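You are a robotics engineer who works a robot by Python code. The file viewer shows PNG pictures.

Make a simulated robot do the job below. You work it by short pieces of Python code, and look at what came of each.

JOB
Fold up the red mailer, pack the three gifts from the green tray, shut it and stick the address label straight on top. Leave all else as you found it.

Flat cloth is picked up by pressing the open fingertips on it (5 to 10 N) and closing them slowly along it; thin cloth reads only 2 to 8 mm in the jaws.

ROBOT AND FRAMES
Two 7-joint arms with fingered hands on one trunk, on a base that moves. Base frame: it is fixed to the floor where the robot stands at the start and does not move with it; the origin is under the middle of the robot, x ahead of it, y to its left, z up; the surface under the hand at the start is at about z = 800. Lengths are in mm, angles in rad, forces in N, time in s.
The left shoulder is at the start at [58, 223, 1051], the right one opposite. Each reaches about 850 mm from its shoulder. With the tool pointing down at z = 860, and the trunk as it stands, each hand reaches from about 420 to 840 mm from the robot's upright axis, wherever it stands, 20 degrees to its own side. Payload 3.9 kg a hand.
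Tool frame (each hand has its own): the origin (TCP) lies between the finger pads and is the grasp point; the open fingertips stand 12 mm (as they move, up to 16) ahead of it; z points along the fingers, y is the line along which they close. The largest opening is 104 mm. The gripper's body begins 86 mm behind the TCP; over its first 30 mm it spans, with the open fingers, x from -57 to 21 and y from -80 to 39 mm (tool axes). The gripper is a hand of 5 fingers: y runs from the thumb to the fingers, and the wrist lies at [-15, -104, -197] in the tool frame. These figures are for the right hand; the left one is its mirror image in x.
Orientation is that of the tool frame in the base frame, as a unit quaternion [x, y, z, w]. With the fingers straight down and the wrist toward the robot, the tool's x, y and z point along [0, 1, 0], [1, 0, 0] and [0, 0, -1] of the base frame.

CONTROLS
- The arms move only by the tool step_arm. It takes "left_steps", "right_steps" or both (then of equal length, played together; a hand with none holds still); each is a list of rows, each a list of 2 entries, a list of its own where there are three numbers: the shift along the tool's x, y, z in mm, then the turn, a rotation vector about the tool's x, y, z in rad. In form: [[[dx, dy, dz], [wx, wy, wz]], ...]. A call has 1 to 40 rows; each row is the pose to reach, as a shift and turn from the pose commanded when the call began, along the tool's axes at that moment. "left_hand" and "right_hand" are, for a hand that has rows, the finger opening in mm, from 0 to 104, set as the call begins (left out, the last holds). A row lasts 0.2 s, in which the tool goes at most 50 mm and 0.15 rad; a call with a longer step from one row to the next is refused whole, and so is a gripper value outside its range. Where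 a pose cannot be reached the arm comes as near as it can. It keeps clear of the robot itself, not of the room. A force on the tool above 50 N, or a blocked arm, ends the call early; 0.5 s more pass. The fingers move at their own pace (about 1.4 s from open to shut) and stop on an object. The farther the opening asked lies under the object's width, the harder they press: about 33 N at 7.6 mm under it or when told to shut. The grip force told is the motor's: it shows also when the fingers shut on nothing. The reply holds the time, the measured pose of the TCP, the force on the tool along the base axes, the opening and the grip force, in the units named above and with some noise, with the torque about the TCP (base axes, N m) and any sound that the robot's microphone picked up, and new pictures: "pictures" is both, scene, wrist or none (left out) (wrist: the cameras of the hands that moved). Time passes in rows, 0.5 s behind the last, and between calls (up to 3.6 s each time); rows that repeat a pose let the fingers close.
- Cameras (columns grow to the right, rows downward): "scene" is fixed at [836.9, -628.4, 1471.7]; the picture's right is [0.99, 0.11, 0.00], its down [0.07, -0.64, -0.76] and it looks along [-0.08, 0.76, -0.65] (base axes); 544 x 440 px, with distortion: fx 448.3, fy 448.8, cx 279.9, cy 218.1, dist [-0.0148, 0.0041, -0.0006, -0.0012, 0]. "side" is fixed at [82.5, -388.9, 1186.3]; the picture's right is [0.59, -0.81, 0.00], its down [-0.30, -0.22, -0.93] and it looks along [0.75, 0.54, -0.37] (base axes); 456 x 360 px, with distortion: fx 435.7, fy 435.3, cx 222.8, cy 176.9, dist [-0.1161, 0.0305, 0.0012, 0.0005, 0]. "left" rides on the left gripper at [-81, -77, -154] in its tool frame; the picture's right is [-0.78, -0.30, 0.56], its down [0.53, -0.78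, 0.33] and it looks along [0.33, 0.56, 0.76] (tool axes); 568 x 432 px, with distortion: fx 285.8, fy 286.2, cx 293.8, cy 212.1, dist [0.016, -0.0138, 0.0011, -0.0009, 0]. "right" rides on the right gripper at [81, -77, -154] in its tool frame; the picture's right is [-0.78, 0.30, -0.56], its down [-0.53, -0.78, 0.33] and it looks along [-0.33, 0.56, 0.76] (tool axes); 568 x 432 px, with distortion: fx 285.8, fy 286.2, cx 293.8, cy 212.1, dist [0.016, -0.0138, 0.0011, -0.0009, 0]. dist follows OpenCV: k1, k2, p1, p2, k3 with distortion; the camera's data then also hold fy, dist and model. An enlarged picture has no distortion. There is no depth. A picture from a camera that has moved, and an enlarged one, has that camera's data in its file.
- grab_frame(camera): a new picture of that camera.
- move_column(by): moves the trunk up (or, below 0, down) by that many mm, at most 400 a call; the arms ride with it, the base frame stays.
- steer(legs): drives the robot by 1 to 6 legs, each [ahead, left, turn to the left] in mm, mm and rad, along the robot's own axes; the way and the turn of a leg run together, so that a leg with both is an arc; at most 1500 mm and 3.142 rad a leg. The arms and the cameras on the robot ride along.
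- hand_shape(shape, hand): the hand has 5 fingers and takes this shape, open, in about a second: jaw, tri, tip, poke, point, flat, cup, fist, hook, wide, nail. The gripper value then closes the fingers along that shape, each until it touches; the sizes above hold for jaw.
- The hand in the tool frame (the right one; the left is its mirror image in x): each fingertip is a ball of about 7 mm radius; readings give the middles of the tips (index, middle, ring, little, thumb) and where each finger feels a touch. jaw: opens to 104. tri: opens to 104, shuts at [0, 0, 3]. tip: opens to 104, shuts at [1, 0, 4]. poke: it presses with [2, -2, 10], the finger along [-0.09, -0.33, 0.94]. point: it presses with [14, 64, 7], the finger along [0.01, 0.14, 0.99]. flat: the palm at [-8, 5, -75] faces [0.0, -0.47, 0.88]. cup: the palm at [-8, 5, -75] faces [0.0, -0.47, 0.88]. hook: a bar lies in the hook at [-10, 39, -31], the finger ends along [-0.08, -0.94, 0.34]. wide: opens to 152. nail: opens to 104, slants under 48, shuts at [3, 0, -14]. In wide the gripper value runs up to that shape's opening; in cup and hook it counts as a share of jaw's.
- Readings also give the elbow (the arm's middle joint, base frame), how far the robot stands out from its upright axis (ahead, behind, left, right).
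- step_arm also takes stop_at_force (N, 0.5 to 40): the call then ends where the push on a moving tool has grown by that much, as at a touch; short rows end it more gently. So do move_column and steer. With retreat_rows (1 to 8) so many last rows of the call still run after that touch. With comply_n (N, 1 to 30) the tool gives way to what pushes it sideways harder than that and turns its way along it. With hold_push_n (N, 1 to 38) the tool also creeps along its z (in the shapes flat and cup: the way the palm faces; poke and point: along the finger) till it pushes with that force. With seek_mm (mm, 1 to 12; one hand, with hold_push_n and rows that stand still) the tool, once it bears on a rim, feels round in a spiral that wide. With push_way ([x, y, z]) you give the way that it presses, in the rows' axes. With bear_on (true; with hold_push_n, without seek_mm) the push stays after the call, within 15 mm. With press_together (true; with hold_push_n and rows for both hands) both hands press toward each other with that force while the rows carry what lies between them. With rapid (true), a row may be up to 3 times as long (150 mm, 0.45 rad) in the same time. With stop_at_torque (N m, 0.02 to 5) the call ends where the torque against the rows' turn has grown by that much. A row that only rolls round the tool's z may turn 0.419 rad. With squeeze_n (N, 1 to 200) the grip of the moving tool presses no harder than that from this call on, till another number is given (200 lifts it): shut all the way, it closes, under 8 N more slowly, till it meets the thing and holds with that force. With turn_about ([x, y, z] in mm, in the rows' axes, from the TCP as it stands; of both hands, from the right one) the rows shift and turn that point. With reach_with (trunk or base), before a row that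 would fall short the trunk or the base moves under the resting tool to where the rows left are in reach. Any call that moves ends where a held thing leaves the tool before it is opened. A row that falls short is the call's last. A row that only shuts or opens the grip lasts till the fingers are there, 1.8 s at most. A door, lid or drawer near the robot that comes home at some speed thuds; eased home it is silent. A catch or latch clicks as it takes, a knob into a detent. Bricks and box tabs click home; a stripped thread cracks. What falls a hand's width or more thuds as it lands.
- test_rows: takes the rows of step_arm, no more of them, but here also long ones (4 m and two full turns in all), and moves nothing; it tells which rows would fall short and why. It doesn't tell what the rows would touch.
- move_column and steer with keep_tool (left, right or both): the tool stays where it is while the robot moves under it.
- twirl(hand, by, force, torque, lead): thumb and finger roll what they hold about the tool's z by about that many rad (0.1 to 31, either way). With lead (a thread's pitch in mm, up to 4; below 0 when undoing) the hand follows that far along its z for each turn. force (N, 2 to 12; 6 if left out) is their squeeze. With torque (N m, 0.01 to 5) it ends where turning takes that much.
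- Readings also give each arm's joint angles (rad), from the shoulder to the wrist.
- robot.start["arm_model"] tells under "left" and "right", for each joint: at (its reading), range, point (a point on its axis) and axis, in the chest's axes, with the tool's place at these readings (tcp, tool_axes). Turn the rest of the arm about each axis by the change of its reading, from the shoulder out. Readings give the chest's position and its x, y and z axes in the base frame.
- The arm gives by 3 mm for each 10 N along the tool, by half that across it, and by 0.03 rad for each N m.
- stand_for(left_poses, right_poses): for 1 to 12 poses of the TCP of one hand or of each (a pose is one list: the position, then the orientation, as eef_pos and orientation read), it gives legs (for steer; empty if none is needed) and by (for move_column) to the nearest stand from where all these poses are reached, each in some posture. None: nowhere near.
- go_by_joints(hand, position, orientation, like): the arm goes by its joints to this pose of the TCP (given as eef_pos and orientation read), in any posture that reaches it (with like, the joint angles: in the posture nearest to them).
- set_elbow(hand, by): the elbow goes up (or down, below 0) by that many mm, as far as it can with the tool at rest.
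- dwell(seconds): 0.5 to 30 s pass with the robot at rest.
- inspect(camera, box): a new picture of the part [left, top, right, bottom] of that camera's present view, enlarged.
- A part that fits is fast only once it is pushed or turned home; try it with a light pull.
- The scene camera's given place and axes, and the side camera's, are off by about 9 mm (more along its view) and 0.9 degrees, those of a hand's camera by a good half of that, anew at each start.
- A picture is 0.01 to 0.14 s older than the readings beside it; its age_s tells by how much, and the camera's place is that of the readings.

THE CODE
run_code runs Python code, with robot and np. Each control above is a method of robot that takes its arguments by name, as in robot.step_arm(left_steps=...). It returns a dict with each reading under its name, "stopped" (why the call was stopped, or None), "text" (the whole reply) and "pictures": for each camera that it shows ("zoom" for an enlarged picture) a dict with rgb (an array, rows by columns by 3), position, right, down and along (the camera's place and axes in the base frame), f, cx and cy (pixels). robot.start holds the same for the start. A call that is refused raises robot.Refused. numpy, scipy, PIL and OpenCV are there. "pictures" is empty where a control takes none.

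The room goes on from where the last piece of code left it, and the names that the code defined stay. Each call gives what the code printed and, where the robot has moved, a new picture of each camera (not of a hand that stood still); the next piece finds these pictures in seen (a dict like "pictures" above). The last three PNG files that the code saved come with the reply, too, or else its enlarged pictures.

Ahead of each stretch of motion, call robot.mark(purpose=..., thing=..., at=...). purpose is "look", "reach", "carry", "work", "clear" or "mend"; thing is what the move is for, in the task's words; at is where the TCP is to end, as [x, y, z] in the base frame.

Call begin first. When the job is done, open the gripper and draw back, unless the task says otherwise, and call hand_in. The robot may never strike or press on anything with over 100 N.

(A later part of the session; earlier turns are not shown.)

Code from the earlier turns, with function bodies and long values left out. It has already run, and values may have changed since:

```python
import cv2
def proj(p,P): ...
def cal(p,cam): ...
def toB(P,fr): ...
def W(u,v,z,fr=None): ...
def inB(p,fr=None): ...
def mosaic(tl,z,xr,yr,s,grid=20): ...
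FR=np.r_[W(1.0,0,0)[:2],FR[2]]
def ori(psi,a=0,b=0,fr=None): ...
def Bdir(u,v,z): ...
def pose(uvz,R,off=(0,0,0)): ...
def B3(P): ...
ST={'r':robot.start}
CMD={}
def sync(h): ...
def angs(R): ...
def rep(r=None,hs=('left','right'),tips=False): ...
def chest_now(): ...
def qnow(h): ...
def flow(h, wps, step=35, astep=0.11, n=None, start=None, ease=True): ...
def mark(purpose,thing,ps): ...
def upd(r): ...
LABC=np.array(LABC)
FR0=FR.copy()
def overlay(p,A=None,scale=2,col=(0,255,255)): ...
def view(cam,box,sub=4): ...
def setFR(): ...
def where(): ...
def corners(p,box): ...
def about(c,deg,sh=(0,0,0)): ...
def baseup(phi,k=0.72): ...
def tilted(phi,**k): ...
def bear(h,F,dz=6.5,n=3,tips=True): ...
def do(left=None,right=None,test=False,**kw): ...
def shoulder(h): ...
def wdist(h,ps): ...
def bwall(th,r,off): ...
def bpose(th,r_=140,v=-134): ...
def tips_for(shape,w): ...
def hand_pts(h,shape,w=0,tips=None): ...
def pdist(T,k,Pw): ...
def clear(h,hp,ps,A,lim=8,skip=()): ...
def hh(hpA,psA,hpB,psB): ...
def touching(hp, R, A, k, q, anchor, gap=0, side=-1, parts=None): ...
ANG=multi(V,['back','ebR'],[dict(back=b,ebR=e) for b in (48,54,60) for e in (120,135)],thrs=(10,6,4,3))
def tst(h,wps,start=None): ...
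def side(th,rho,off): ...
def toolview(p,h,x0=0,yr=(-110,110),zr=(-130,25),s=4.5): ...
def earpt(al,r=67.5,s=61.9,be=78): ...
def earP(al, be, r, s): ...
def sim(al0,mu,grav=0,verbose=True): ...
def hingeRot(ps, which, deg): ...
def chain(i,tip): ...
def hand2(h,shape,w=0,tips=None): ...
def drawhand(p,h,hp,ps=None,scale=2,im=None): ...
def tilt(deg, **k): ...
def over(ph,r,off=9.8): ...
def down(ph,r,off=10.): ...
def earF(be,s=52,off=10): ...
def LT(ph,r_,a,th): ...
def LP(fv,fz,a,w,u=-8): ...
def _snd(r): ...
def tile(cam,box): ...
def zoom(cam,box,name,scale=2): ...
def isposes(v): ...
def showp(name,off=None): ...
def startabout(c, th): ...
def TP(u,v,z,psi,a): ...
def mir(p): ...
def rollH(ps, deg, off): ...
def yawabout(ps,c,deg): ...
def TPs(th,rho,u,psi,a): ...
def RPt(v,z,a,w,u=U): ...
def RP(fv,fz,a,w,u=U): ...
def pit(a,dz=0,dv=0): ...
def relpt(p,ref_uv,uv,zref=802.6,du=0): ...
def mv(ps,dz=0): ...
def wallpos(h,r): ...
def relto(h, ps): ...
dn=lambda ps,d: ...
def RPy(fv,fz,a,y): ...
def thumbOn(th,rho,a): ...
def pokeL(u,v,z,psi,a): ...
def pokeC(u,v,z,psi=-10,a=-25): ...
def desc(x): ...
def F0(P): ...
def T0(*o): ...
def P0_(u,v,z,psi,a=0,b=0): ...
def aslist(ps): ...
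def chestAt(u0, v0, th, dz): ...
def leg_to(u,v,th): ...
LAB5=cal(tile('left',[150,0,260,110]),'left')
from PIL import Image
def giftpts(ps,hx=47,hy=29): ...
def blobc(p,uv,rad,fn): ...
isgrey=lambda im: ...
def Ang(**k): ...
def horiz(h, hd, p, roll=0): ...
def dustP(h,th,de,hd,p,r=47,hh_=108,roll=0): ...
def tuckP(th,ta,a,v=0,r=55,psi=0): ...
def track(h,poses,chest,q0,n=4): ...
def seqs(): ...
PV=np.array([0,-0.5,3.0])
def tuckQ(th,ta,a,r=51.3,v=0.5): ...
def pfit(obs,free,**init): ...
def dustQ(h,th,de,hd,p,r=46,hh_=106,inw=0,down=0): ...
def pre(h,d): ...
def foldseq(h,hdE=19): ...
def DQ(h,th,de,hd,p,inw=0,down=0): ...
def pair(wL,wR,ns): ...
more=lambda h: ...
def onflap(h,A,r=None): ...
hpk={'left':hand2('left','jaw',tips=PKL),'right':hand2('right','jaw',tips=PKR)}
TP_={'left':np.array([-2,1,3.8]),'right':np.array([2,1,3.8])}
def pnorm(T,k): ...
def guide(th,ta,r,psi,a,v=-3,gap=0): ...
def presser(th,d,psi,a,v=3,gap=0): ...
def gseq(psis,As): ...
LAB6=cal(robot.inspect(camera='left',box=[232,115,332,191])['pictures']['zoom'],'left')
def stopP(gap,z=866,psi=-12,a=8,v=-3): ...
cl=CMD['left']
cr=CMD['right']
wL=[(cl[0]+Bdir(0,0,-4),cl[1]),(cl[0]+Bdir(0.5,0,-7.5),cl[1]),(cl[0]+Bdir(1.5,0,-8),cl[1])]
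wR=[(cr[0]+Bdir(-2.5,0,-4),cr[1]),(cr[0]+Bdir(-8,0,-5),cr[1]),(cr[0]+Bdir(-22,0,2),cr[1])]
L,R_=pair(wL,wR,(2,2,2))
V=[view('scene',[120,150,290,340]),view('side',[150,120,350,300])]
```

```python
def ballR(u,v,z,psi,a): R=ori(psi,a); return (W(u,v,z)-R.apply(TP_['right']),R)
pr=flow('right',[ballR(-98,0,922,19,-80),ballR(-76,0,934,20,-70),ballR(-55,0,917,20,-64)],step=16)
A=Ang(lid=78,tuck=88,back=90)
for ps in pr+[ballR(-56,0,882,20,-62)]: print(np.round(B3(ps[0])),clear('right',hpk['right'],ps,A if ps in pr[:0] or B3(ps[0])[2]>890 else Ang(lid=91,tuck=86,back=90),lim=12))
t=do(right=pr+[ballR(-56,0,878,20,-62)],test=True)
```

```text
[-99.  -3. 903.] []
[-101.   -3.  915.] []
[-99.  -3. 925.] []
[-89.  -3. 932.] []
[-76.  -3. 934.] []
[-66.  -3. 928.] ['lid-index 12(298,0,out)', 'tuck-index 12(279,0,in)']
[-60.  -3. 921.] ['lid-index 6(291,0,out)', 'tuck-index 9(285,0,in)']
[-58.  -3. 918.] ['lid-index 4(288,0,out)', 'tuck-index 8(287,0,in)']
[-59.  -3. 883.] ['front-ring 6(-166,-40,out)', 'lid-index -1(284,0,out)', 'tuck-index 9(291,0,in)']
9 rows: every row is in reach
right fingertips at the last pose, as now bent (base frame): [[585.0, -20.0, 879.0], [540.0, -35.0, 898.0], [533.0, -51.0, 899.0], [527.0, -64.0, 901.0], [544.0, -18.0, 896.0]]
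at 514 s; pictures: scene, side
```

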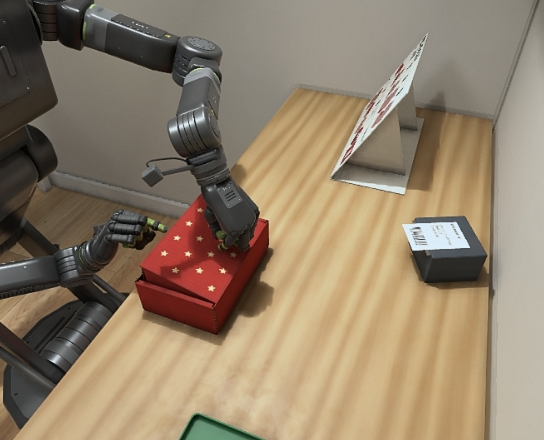

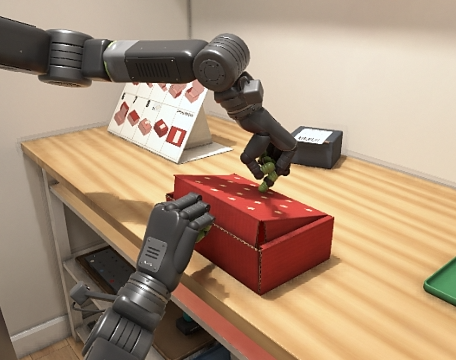

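```python
pr=flow('right',[ballR(-98,0,922,19,-78),ballR(-76,0,934,22,-64),ballR(-56,0,918,24,-54),ballR(-58,0,898,24,-52)],step=16)
t=do(right=pr+[ballR(-58,0,874,24,-52)],test=True)
print(clear('right',hpk['right'],ballR(-58,0,876,24,-52),Ang(lid=91,tuck=86,back=90),lim=12))
cl=CMD['left']
n=len(pr); pl=[cl]*(n-3)+flow('left',[(cl[0]+Bdir(4,4,32),cl[1])],n=3)
mark('work','lid of the mailer',ballR(-58,0,880,24,-52))
r=do(left=pl,right=pr,quiet=True)
rep(tips=True)
if not r['stopped']:
    r=do(right=flow('right',[ballR(-59,0,872,24,-52)],n=6,ease=False),stop_at_force=7,quiet=True)
    rep(hs=('right',),tips=True)
V=[view('scene',[120,150,290,340]),view('side',[150,120,350,300])]
for v,n in zip(V,'ab'): Image.fromarray(cv2.resize(v[0]['rgb'],None,fx=2,fy=2,interpolation=cv2.INTER_CUBIC)).save(n+'.png')
```

```text
11 rows: every row is in reach
right fingertips at the last pose, as now bent (base frame): [[583.0, -20.0, 875.0], [543.0, -37.0, 902.0], [537.0, -54.0, 905.0], [533.0, -66.0, 907.0], [546.0, -20.0, 899.0]]
['front-ring 7(-167,-41,in)', 'lid-index -7(286,0,out)', 'tuck-index 5(297,0,in)']
l t 517.1 tcp [ 44.4   5.3 923.8] ang [-22.    9.3   0.1] F [-1.  -0.1  0. ] w 0.0 g 0.1 q [1.3, 0.32, -1.36, 1.5, 0.95, -1.3, 0.78]
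   tips [[43.3, 2.4, 921.1], [51.1, 11.7, 970.3], [55.4, 27.6, 979.1], [60.1, 38.0, 986.6], [45.3, -2.4, 965.0]]
r t 517.1 tcp [-62.5  -3.3 901.9] ang [ 23.6 -52.2   0.5] F [-0.7  0.6  2.1] w 0.1 g 0.1 q [0.02, 0.4, -0.79, 2.08, -0.89, -0.52, 1.13]
   tips [[-61.6, -0.2, 900.8], [-94.7, -27.9, 926.7], [-95.5, -45.5, 930.3], [-95.7, -58.9, 931.4], [-96.0, -11.0, 924.7]]
   > right_touch: [[2.0, -4.0, 5.3], -, -, -, -]
   > left joints allow a turn about the tool's z of: [1.745, -1.92]
   > right joints allow a turn about the tool's z of: [0.524, -2.269]
r t 518.9 tcp [-64.   -3.8 878. ] ang [ 23.6 -52.4   0.7] F [-1.9 -0.1  6.4] w 0.1 g 0.1 q [-0.04, 0.35, -0.74, 2.0, -1.01, -0.43, 1.21]
   tips [[-59.0, -0.4, 878.3], [-96.3, -28.5, 902.6], [-97.0, -46.1, 906.2], [-97.1, -59.5, 907.2], [-98.1, -12.4, 900.8]]
   > right_touch: [[1.3, 1.9, 6.9], -, -, -, -]
   > right joints allow a turn about the tool's z of: [0.524, -2.269]
at 519 s; pictures: scene, right, left, side, a.png, b.png
```

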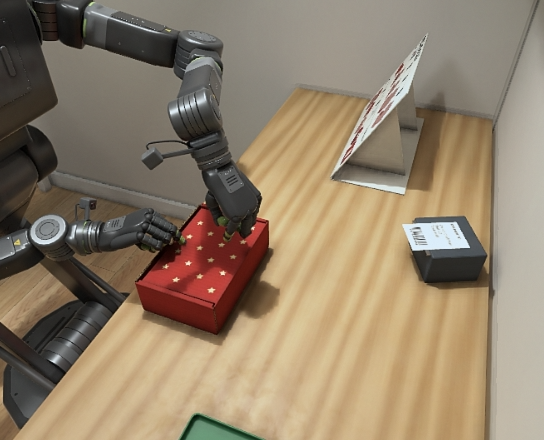

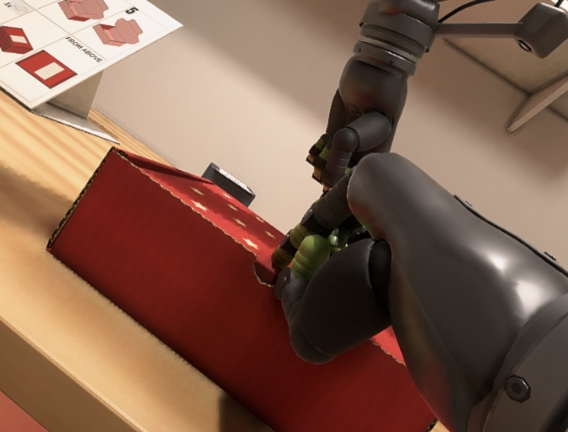

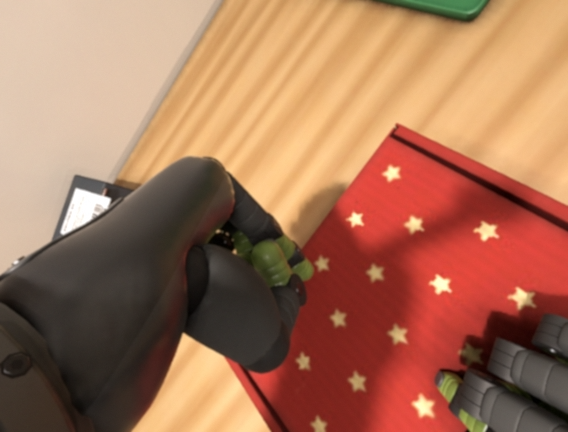

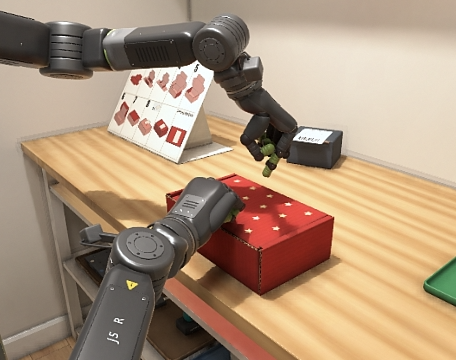

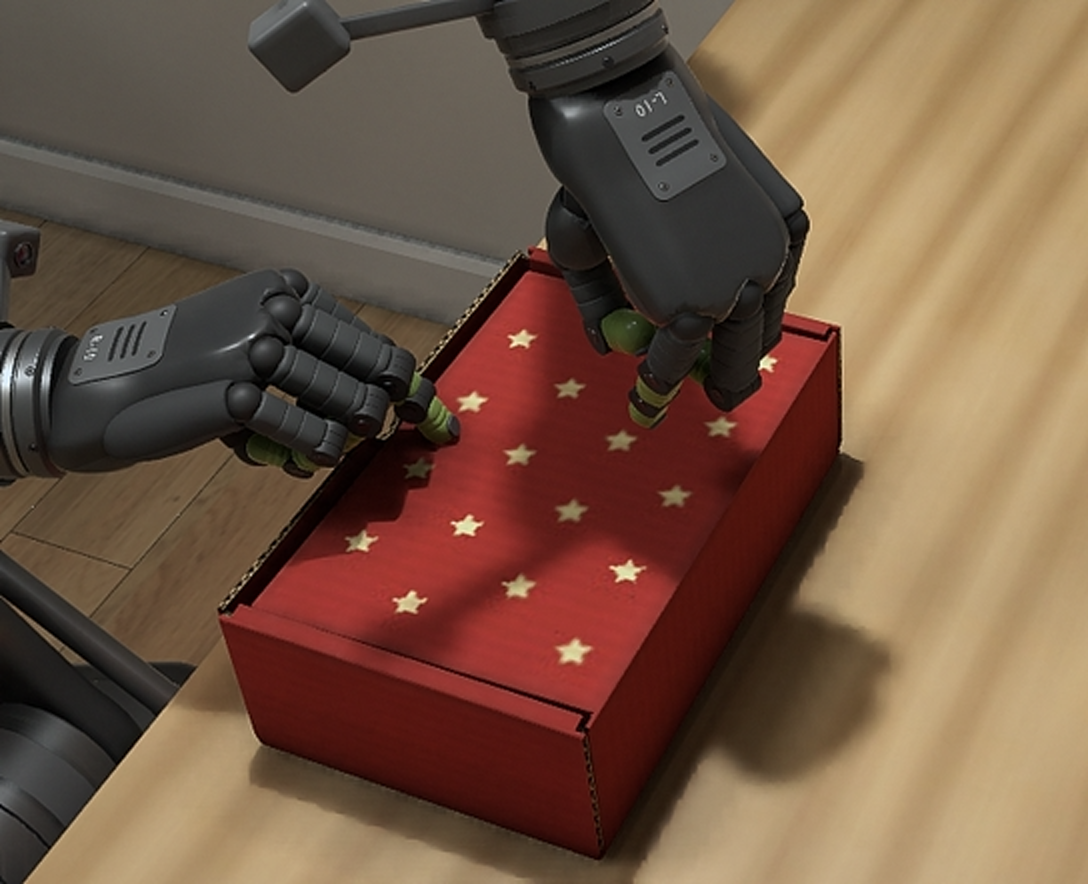

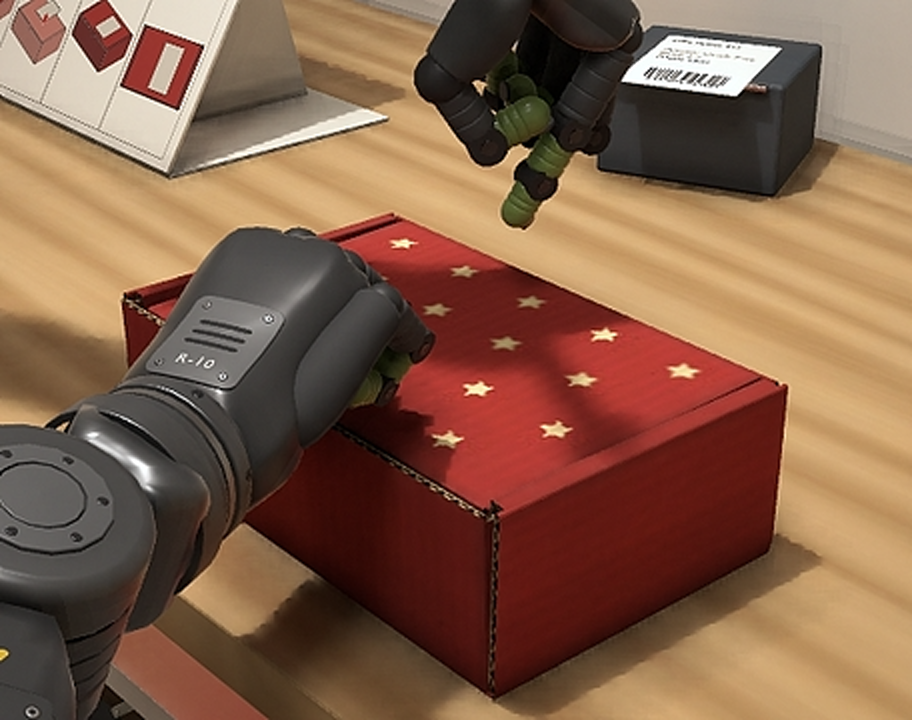

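```python
up=ballR(-70,-12,925,26,-48)
mark('clear','lid of the mailer',up)
r=do(right=flow('right',[ballR(-60,0,892,24,-52),up],step=16),quiet=True)
rep(hs=('right',),tips=True)
V=[view('scene',[120,170,290,340]),view('side',[150,150,350,300])]
for v,n in zip(V,'ab'): Image.fromarray(cv2.resize(v[0]['rgb'],None,fx=2,fy=2,interpolation=cv2.INTER_CUBIC)).save(n+'.png')
```

```text
r t 520.6 tcp [-73.7 -15.  929.1] ang [ 25.7 -47.7   0.5] F [-0.6 -0.2  0. ] w 0.1 g 0.2 q [0.12, 0.51, -0.85, 2.23, -0.6, -0.69, 0.97]
   tips [[-74.3, -12.2, 926.5], [-103.2, -39.9, 956.9], [-103.1, -57.4, 961.1], [-102.6, -70.7, 962.6], [-105.7, -24.0, 954.6]]
   > right joints allow a turn about the tool's z of: [0.698, -2.094]
at 521 s; pictures: scene, right, side, a.png, b.png
```

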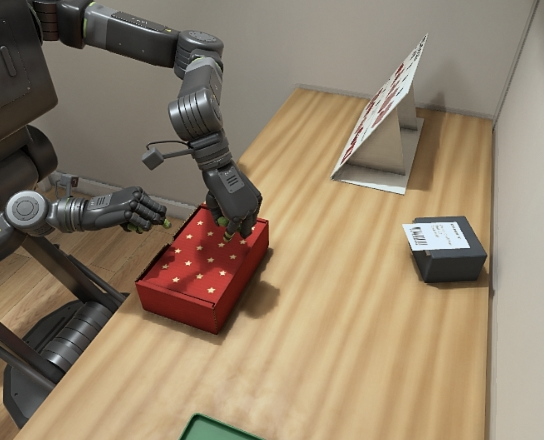

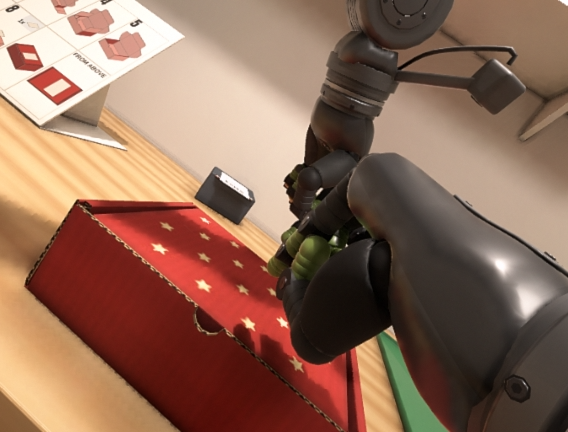

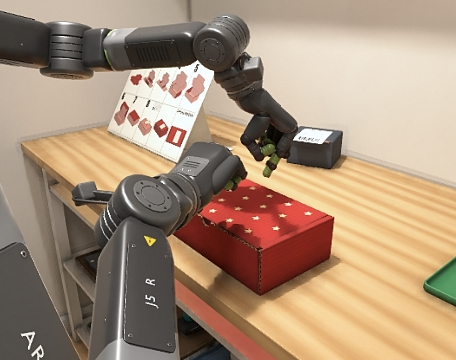

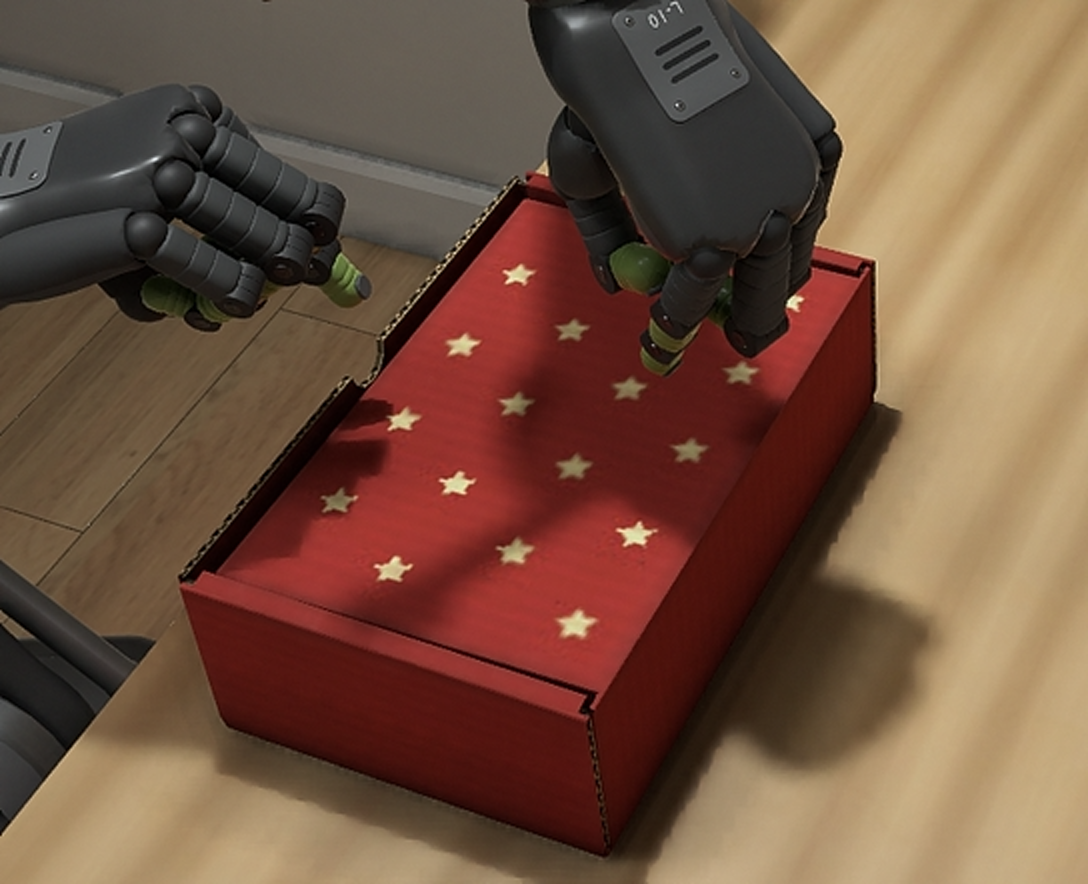

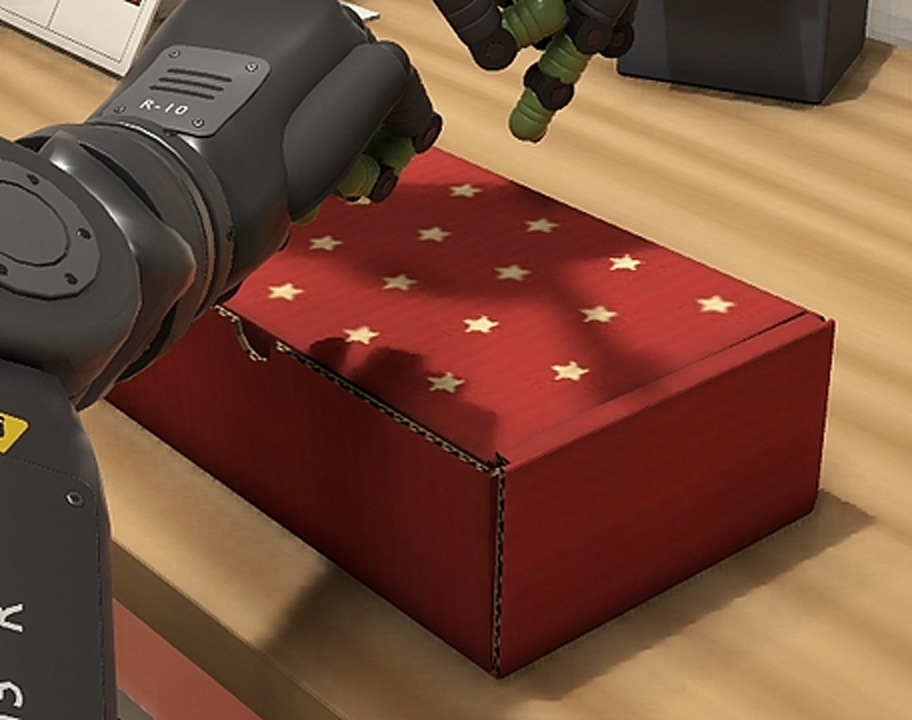

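```python
ps_,pd_=V[0][0],V[1][0]
A=pfit([(ps_,(608,855),'base',76.3,-120.7),(ps_,(226,725),'base',-76.3,-120.7),(ps_,(876,396),'base',76.3,120.7),(ps_,(593,711),'back',151.8,-118),(ps_,(873,261),'back',151.8,118),(ps_,(183,578),'front',-151.3,-118),(ps_,(517,180),'front',-151.3,118),(ps_,(528,198),'lid',301,110),
  (pd_,(499,676),'base',-76.3,-120.7),(pd_,(815,510),'base',76.3,-120.7),(pd_,(497,472),'front',-151.3,-118),(pd_,(831,320),'back',151.8,-118)],['x','y','th','lid','back','front'],lid=92,tuck=86,back=90)
print(np.round(toB(np.array([A['x'],A['y'],800]),FR),1), A['th']-ANG['th'])
ANG.update(A); setFR(); where()
Image.fromarray(overlay(ps_)).save('a.png')
zoom('right',[0,60,140,150],'b.png')
z1=robot.inspect(camera='scene',box=[390,200,500,290])['pictures']['zoom']; z2=robot.inspect(camera='side',box=[275,115,355,180])['pictures']['zoom']
LS=cal(z1,'scene'); LD=cal(z2,'side')
h_=min(z1['rgb'].shape[0],z2['rgb'].shape[0])
Image.fromarray(np.hstack([cv2.resize(z1['rgb'],(544,440)),cv2.resize(z2['rgb'],(544,440))])).save('c.png')
```

```text
{'x': np.float64(637.4), 'y': np.float64(-35.3), 'th': np.float64(-15.7), 'lid': np.float64(92.3), 'back': np.float64(88.7), 'front': np.float64(87.4)} [-2.   0.8  2.5  0.7 -3.8  3.3  1.4  1.9 -1.7  6.7 -0.3  1.4  1.9 -2.6
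 -0.8  0.1  3.2 -1.  -2.8 -1.5 -2.7 -2.8 -3.6 -3. ]
[-2.7 -0.2] 0.0758347884932693
blank in start frame [-13.7  20.2] turn -0.8
at 521 s; pictures: a.png, b.png, c.png
```

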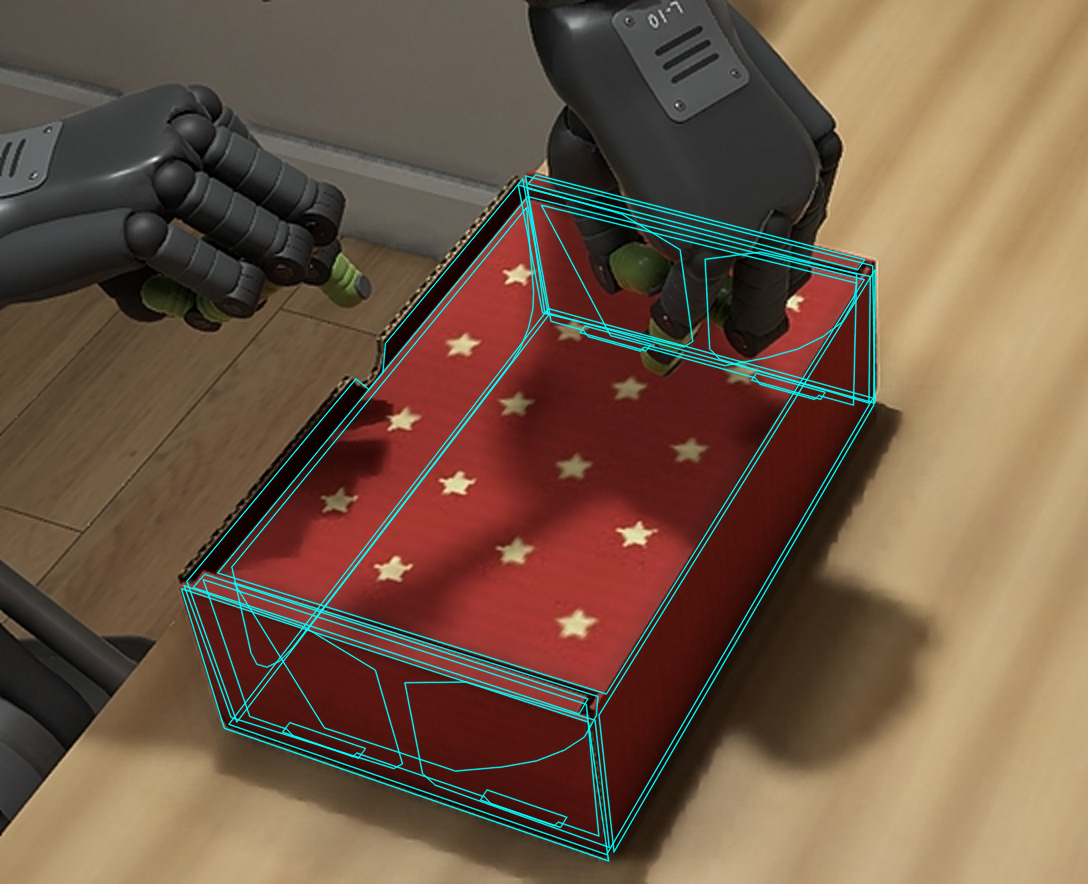

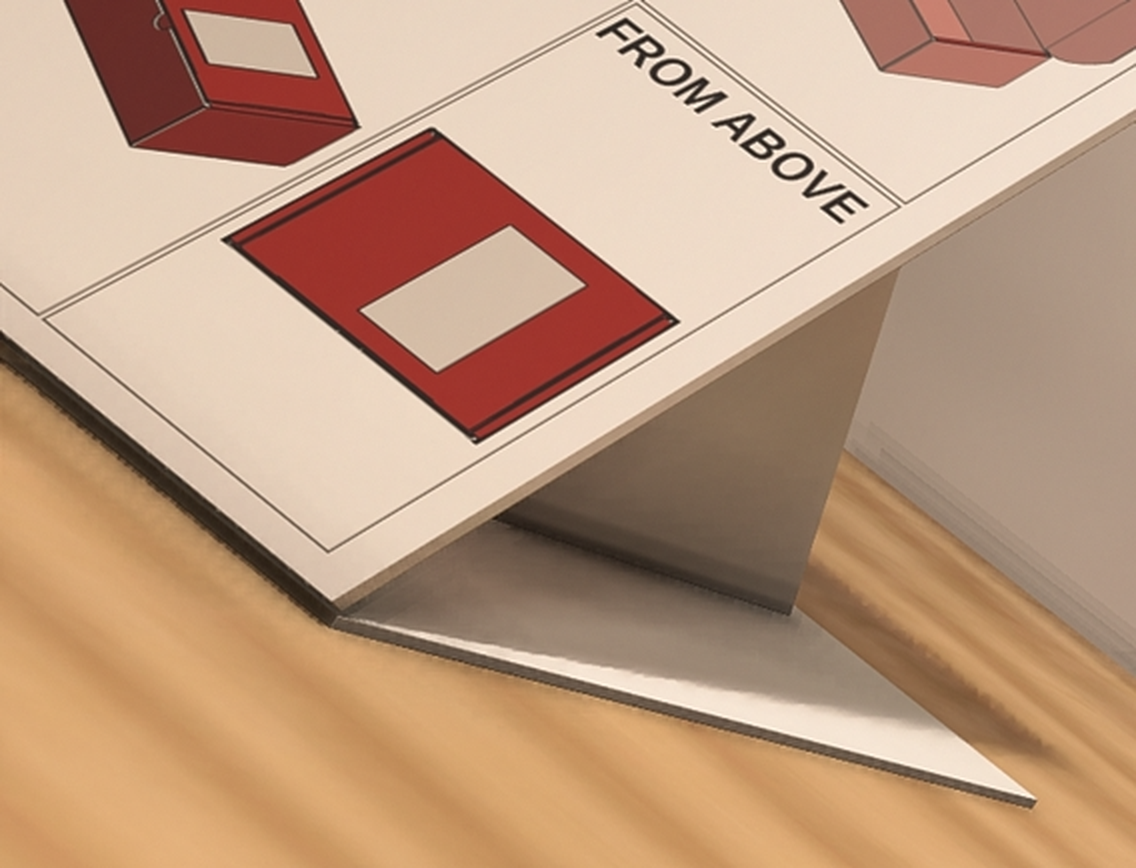

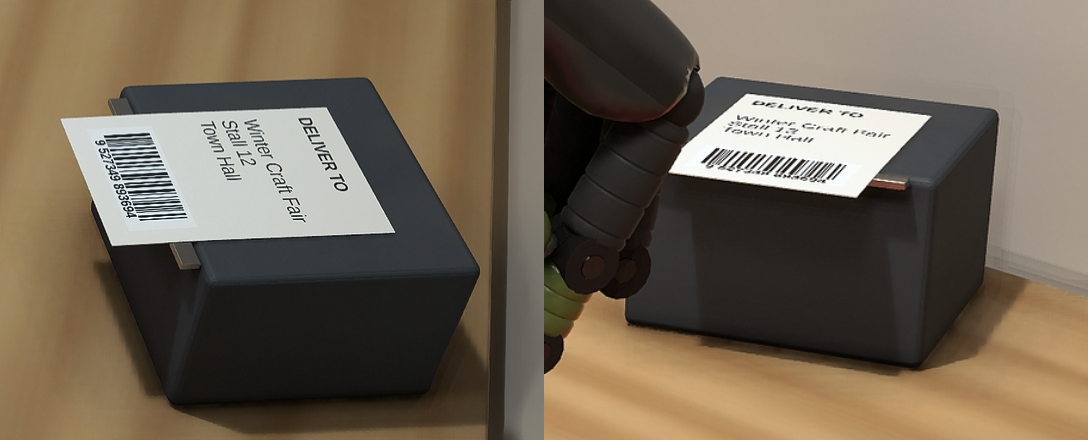

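```python
def drawpoly(p,Ps,scale=2,col=(0,255,255)):
    im=cv2.resize(p['rgb'],None,fx=scale,fy=scale,interpolation=cv2.INTER_CUBIC).copy()
    uv=np.array([np.array(proj(p,P)).ravel()[:2] for P in Ps]); uv=(uv+0.5)*scale-0.5
    cv2.polylines(im,[np.round(uv*8).astype(np.int32)],True,col,1,cv2.LINE_AA,3); return im
LABC=np.array(LABC); print(np.round([B3(P) for P in LABC],1))
ims=[cv2.resize(drawpoly(p,LABC),(560,440)) for p in (LS,LD,LAB6,LAB5)]
Image.fromarray(np.vstack([np.hstack(ims[:2]),np.hstack(ims[2:])])).save('a.png')
C=np.array([B3(P) for P in LABC]); near=(C[0]+C[3])/2; far=(C[1]+C[2])/2
ax=(far-near)/np.linalg.norm(far-near); psiL=np.degrees(np.arctan2(ax[1],ax[0])); print(near,far,psiL,np.linalg.norm(far-near),np.linalg.norm(C[0]-C[3]))
m=np.array(mosaic([inB(LS,FR)],875.5,(330,480),(130,280),6,10)); Image.fromarray(m).save('b.png')
r=ST['r']; x,y,h0=r['robot x, y, heading']; print(F0(np.array([x,y,0])), r['chest position'], chestAt(-489,27,-0.3,150)[0])
def PQ(P,psi,a): R=ori(psi,a); return (W(*P)-R.apply(PV),R)
for dz in (150,110,80,50):
    ch=chestAt(-489,27,-0.3,dz)
    for psi,a in ((24,-55),(12,-55),(24,-48)):
        seq=[CMD['left'],pose((180,110,960),(psi,-35)),PQ(near+ax*15,psi,a),PQ(near-ax*40+[0,0,70],psi,-65),PQ((-25,0,945),psi-psiL,-55),PQ((-43,0,890),psi-psiL,-50)]
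        o=track('left',seq,ch,qnow('left'),n=6)
        print(dz,psi,a,[int(k[1]) for k in o],[round(float(k[3]),2) for k in o],'q4',round(o[2][0][3],2),'elbow',np.round(o[2][4]))
```

```text
[[337.  213.2 874.9]
 [440.5 260.6 876.6]
 [472.  190.9 877.4]
 [368.6 144.  875.1]]
[352.80195309 178.56384798 875.02437214] [456.27502995 225.75341413 877.00715069] 24.515664267896263 113.74297429010494 76.04350605034682
[-488.6   26.7    0. ] [153.7, 98.2, 1204.0] [ 151.46550016  101.63623031 1205.5       ]
150 24 -55 [0, 0, 113, 29, 0, 0] [0.72, 0.57, 0.28, 0.28, 0.54, 0.6] q4 0.31 elbow [-174.  210. 1063.]
150 12 -55 [0, 0, 114, 0, 0, 0] [0.72, 0.77, 0.28, 0.17, 0.47, 0.53] q4 0.31 elbow [-172.  234. 1067.]
150 24 -48 [0, 0, 110, 30, 0, 0] [0.72, 0.57, 0.28, 0.28, 0.54, 0.6] q4 0.31 elbow [-171.  211. 1069.]
110 24 -55 [0, 0, 69, 0, 0, 0] [0.66, 0.46, 0.28, 0.34, 0.41, 0.46] q4 0.31 elbow [-157.  201. 1030.]
110 12 -55 [0, 0, 54, 24, 215, 205] [0.66, 0.67, 0.05, 0.03, 0.03, 0.03] q4 0.08 elbow [-149.  194. 1051.]
110 24 -48 [0, 0, 64, 7, 212, 200] [0.66, 0.46, 0.28, 0.03, 0.03, 0.03] q4 0.31 elbow [-154.  200. 1037.]
80 24 -55 [0, 0, 31, 0, 0, 0] [0.64, 0.4, 0.03, 0.43, 0.33, 0.37] q4 0.06 elbow [-141.  162. 1030.]
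80 12 -55 [0, 0, 18, 0, 0, 0] [0.64, 0.61, 0.27, 0.54, 0.25, 0.29] q4 0.31 elbow [-146.  212. 1001.]
80 24 -48 [0, 0, 24, 0, 0, 0] [0.64, 0.4, 0.03, 0.43, 0.33, 0.37] q4 0.06 elbow [-137.  162. 1042.]
50 24 -55 [0, 0, 9, 0, 0, 0] [0.63, 0.35, 0.32, 0.52, 0.26, 0.29] q4 0.36 elbow [-132.  196.  983.]
50 12 -55 [0, 0, 0, 0, 0, 0] [0.63, 0.56, 0.51, 0.66, 0.17, 0.2] q4 0.55 elbow [-137.  245.  969.]
50 24 -48 [0, 0, 0, 0, 0, 0] [0.63, 0.35, 0.15, 0.55, 0.26, 0.29] q4 0.18 elbow [-125.  172. 1011.]
at 521 s; pictures: a.png, b.png
```

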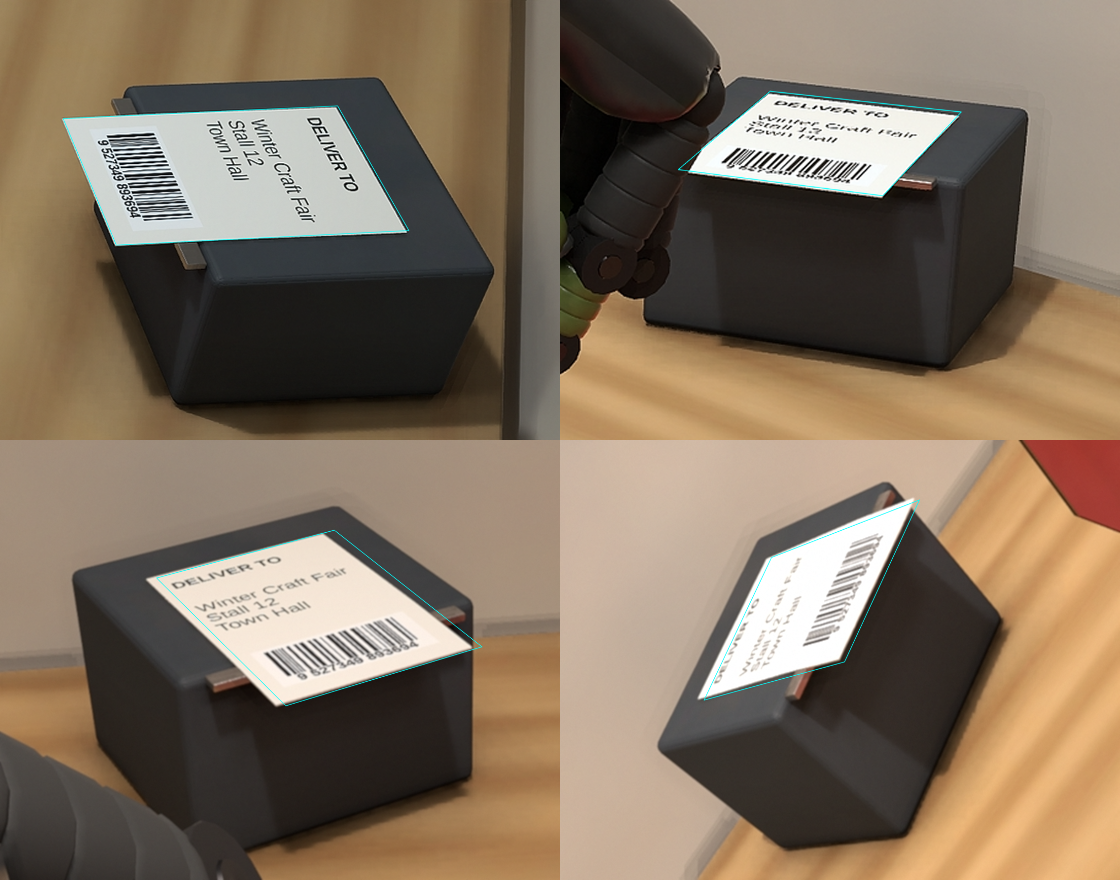

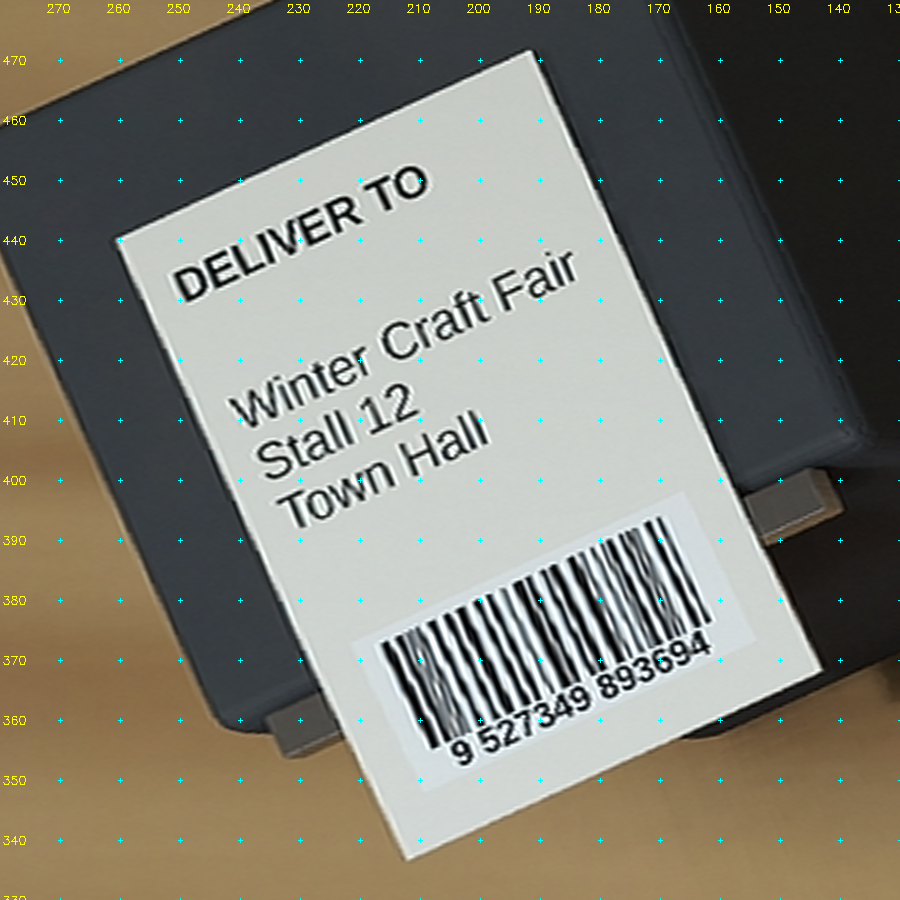

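```python
near=np.array([352.6,177.8,875.3]); ax=np.array([np.cos(np.radians(24.5)),np.sin(np.radians(24.5)),0]); psiL=24.5
for u0,v0,th,dz in [(-445,27,-20,150),(-445,27,-28,150),(-445,10,-30,150),(-445,27,-12,90),(-445,27,-20,90),(-445,27,0,60)]:
    ch=chestAt(u0,v0,th,dz)
    for psi,a in ((24.5,-55),(14,-55)):
        seq=[CMD['left'],pose((180,110,960),(psi,-35)),PQ(near+ax*13,psi,a),PQ(near-ax*40+[0,0,70],psi,-65),PQ((-25,0,945),psi-psiL,-55),PQ((-43,0,890),psi-psiL,-50),PQ((-90,0,895),psi-psiL,-50)]
        o=track('left',seq,ch,qnow('left'),n=6)
        print((u0,v0,th,dz),psi,[int(k[1]) for k in o],[round(float(k[3]),2) for k in o],'q4',round(o[2][0][3],2),'elbow',np.round(o[2][4]),np.round(o[5][4]))
    seq=[pose((-62,-177,930),(4,-48)),pose((30,-120,940),(50,-20)),pose((45,0,886),(70,-10)),pose((-45,0,886),(60,-10))]
    o=track('right',seq,ch,qnow('right'),n=6); print('     R',[int(k[1]) for k in o],[round(float(k[3]),2) for k in o])
```

```text
(-445, 27, -20, 150) 24.5 [0, 0, 0, 0, 0, 0, 0] [0.53, 0.23, 0.74, 0.8, 0.3, 0.38, 0.34] q4 0.79 elbow [-109.  230.  984.] [-374.  293.  890.]
(-445, 27, -20, 150) 14 [0, 0, 0, 0, 0, 0, 0] [0.53, 0.42, 0.89, 0.95, 0.22, 0.31, 0.26] q4 0.92 elbow [-114.  279.  989.] [-342.  344.  907.]
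     R [0, 0, 0, 0] [0.28, 0.83, 0.51, 0.71]
(-445, 27, -28, 150) 24.5 [0, 0, 0, 0, 0, 0, 0] [0.41, 0.15, 0.86, 0.86, 0.24, 0.33, 0.3] q4 1.01 elbow [-109.  242.  960.] [-364.  298.  897.]
(-445, 27, -28, 150) 14 [0, 0, 0, 0, 0, 0, 0] [0.41, 0.35, 1.03, 1.01, 0.17, 0.26, 0.22] q4 1.11 elbow [-109.  294.  977.] [-330.  348.  915.]
     R [0, 0, 0, 0] [0.36, 0.78, 0.32, 0.56]
(-445, 10, -30, 150) 24.5 [0, 0, 0, 0, 0, 0, 0] [0.36, 0.16, 0.94, 0.91, 0.19, 0.29, 0.26] q4 1.07 elbow [-109.  243.  960.] [-362.  300.  906.]
(-445, 10, -30, 150) 14 [0, 0, 0, 0, 0, 0, 0] [0.36, 0.37, 1.07, 1.04, 0.13, 0.23, 0.19] q4 1.16 elbow [-114.  288.  973.] [-329.  349.  928.]
     R [0, 0, 0, 0] [0.37, 0.71, 0.24, 0.49]
(-445, 27, -12, 90) 24.5 [0, 0, 0, 0, 0, 0, 0] [0.55, 0.16, 0.73, 0.77, 0.17, 0.24, 0.18] q4 0.95 elbow [-104.  257.  943.] [-381.  268.  820.]
(-445, 27, -12, 90) 14 [0, 0, 0, 0, 0, 0, 0] [0.55, 0.35, 0.87, 0.91, 0.09, 0.16, 0.09] q4 1.07 elbow [-111.  301.  948.] [-356.  321.  833.]
     R [7, 0, 0, 0] [0.03, 0.56, 0.66, 0.49]
(-445, 27, -20, 90) 24.5 [0, 0, 0, 0, 0, 0, 0] [0.43, 0.09, 0.89, 0.84, 0.11, 0.18, 0.14] q4 1.15 elbow [-97. 272. 924.] [-373.  274.  826.]
(-445, 27, -20, 90) 14 [0, 0, 0, 0, 1, 0, 0] [0.43, 0.29, 1.04, 0.95, 0.03, 0.1, 0.05] q4 1.25 elbow [-102.  318.  940.] [-346.  327.  840.]
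     R [0, 0, 0, 0] [0.08, 0.69, 0.55, 0.61]
(-445, 27, 0, 60) 24.5 [0, 0, 0, 0, 0, 0, 0] [0.62, 0.25, 0.51, 0.61, 0.2, 0.24, 0.17] q4 0.75 elbow [-108.  246.  958.] [-383.  247.  785.]
(-445, 27, 0, 60) 14 [0, 0, 0, 0, 0, 0, 0] [0.62, 0.41, 0.64, 0.71, 0.11, 0.16, 0.08] q4 0.9 elbow [-120.  287.  948.] [-361.  300.  795.]
     R [56, 0, 0, 0] [0.03, 0.34, 0.68, 0.27]
at 521 s; pictures: none, as the robot has not moved
```

```python
L=leg_to(-445,27,-20); print(L)
GP=PQ(near+ax*13,14,-54)
mark('reach','address label',GP)
r=robot.steer(legs=[L],keep_tool='left'); upd(r); print(r['stopped'])
sync('left'); sync('right'); rep(r)
x,y,h0=r['robot x, y, heading']; print(np.round(F0(np.array([x,y,0]))), np.degrees(h0-FR0[2]), r['chest position'])
```

```text
[43.07871297342552, 7.983420103889519, -0.34396066801864156]
None
l t 524.0 tcp [ 47.    4.7 925.6] ang [-22.2   8.7  -0.1] F [-1.2  0.3 -0.7] w 0.0 g 0.1 q [1.21, 0.82, -1.33, 2.01, 0.88, -1.42, 1.11]
r t 524.0 tcp [ -55.8 -149.4  929.1] ang [  5.9 -47.9   0.4] F [ 0.4 -0.1 -0.2] w 0.1 g 0.0 q [0.12, 0.51, -0.85, 2.23, -0.6, -0.69, 0.97]
[-450.   26.    0.] -19.773070438479397 [199.1, 96.0, 1204.2]
at 524 s; pictures: scene, right, side
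```

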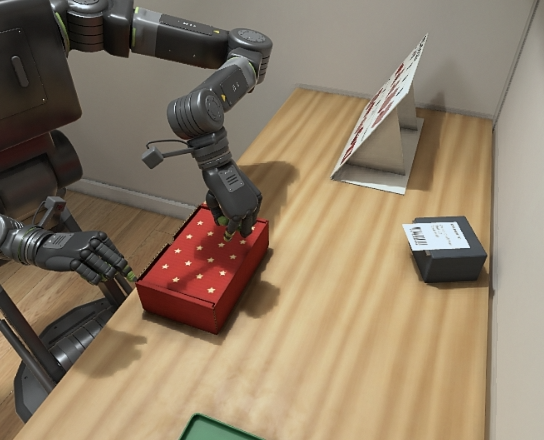

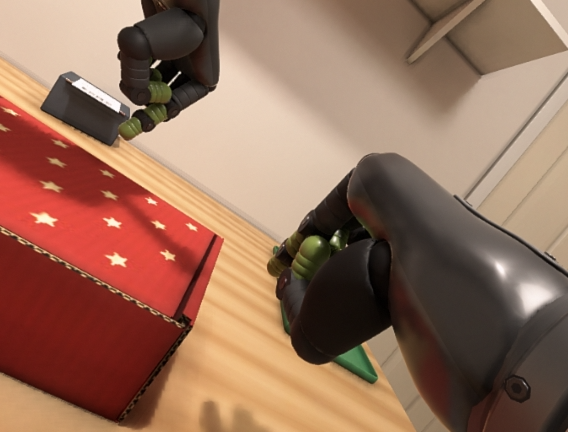

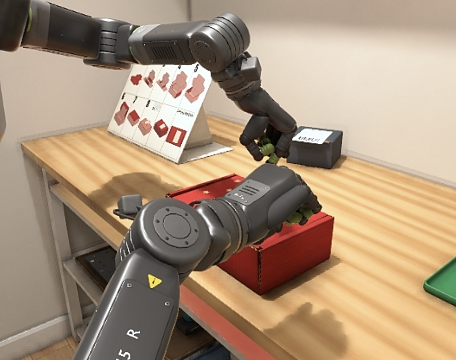

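```python
def boxdist(P):
    q=B3(P); d=np.maximum(np.abs(q-[-1,0,839])-[82,123,39],0); return np.linalg.norm(d)
def armclear(h,path):
    s=1 if h=='right' else -1
    o=track(h,[CMD[h]]+path,chest_now(),qnow(h),n=2)[1:]
    for ps,k in zip(path,o):
        wr=ps[0]+ps[1].apply([-15*s,-104,-197]); cam=ps[0]+ps[1].apply([81*s,-77,-154]); el=W(*k[4]); tb=ps[0]+ps[1].apply([0,-62,-100])
        fa=min(boxdist(wr+(el-wr)*t) for t in np.linspace(0,1,12))
        print(np.round(B3(ps[0])),angs(ps[1]),'wrist',round(boxdist(wr)),'fore',round(fa),'cam',round(boxdist(cam)),'thb',round(boxdist(tb)),'zmin',round(min(wr[2],tb[2])),'err',round(k[1]),'el',np.round(k[4]))
e14=np.array([np.cos(np.radians(14)),np.sin(np.radians(14)),0])
PRE=PQ(near+ax*13-e14*42+[0,0,1],14,-46); GP=PQ(near+ax*13,14,-53)
path=flow('left',[pose((150,80,962),(-6,-12)),pose((262,145,942),(10,-33)),PRE],step=38,astep=0.12)
armclear('left',path+[GP])
t=do(left=path+[GP],test=True)
```

```text
[ 58.  14. 933.] [-20.3   6.3   0.2] wrist 262 fore 260 cam 216 thb 161 zmin 1039 err 0 el [ -66.  354. 1130.]
[ 82.  32. 945.] [-16.6   1.6   0.6] wrist 267 fore 266 cam 222 thb 169 zmin 1047 err 0 el [ -72.  369. 1137.]
[105.  49. 955.] [-12.9  -3.2   0.7] wrist 268 fore 267 cam 225 thb 173 zmin 1051 err 0 el [ -79.  381. 1140.]
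[129.  66. 960.] [-9.2 -8.   0.4] wrist 263 fore 263 cam 224 thb 173 zmin 1051 err 0 el [ -85.  390. 1140.]
[154.  82. 962.] [ -5.5 -12.7   0.1] wrist 253 fore 253 cam 217 thb 168 zmin 1046 err 0 el [ -91.  396. 1136.]
[179.  99. 960.] [ -2.  -17.5   0.6] wrist 239 fore 239 cam 205 thb 159 zmin 1037 err 0 el [ -93.  397. 1128.]
[206. 114. 957.] [  1.6 -22.3   0.8] wrist 221 fore 221 cam 191 thb 150 zmin 1025 err 0 el [ -95.  395. 1119.]
[232. 129. 951.] [  5.3 -27.2   0.7] wrist 201 fore 201 cam 175 thb 143 zmin 1012 err 0 el [ -97.  390. 1103.]
[257. 142. 944.] [  9.1 -32.    0.2] wrist 178 fore 178 cam 161 thb 138 zmin 996 err 0 el [-100.  380. 1079.]
[282. 155. 929.] [ 11.2 -37.2   0.1] wrist 145 fore 145 cam 143 thb 133 zmin 971 err 0 el [-108.  366. 1049.]
[303. 165. 905.] [ 12.6 -41.8   0.1] wrist 107 fore 107 cam 124 thb 129 zmin 939 err 0 el [-117.  346. 1018.]
[316. 170. 887.] [ 13.6 -44.7   0.1] wrist 81 fore 81 cam 115 thb 131 zmin 914 err 0 el [-123.  328.  999.]
[322. 173. 879.] [ 14. -46.  -0.] wrist 71 fore 71 cam 114 thb 134 zmin 904 err 0 el [-125.  319.  991.]
[362. 183. 878.] [ 14. -53.  -0.] wrist 76 fore 68 cam 140 thb 171 zmin 888 err 0 el [-113.  283.  989.]
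14 rows: every row is in reach
left fingertips at the last pose, as now bent (base frame): [[1038.0, 40.0, 876.0], [996.0, 52.0, 902.0], [988.0, 68.0, 905.0], [982.0, 81.0, 908.0], [1001.0, 37.0, 900.0]]
at 524 s; pictures: scene, side
```

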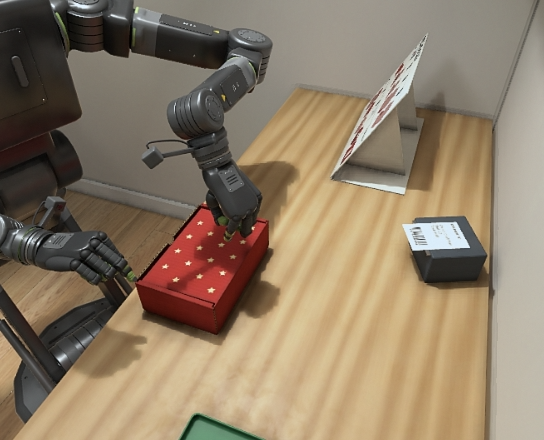

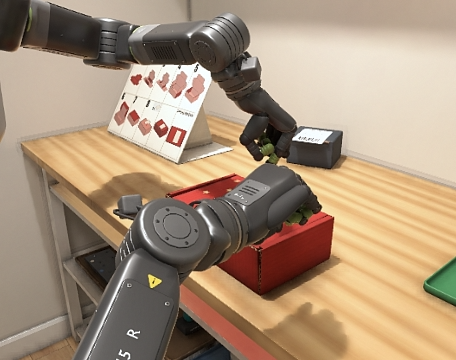

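```python
mark('reach','address label',GP)
r=robot.hand_shape(shape='tri',hand='left'); upd(r)
r=do(left=path,left_hand=28,quiet=True)
rep(hs=('left',),tips=True); print(np.round(B3(np.array(r['left_elbow']))))
LAB7=cal(robot.inspect(camera='left',box=[240,150,460,318])['pictures']['zoom'],'left')
Image.fromarray(drawpoly(LAB7,LABC)).save('a.png')
zoom('scene',[330,170,500,300],'b.png')
```

```text
l t 529.0 tcp [322.2 170.9 878.4] ang [ 13.7 -46.1   0.1] F [-0.3  0.7 -0.1] w 26.4 g 0.1 q [0.94, 0.75, -1.35, 1.26, -0.44, -1.1, 1.91]
   tips [[341.4, 166.1, 890.6], [336.9, 184.2, 890.8], [273.2, 184.5, 911.3], [265.9, 193.8, 914.8], [309.5, 167.3, 860.2]]
   > left joints allow a turn about the tool's z of: [5.934, -2.094]
[ -87.  336. 1055.]
at 529 s; pictures: scene, left, side, a.png, b.png
```

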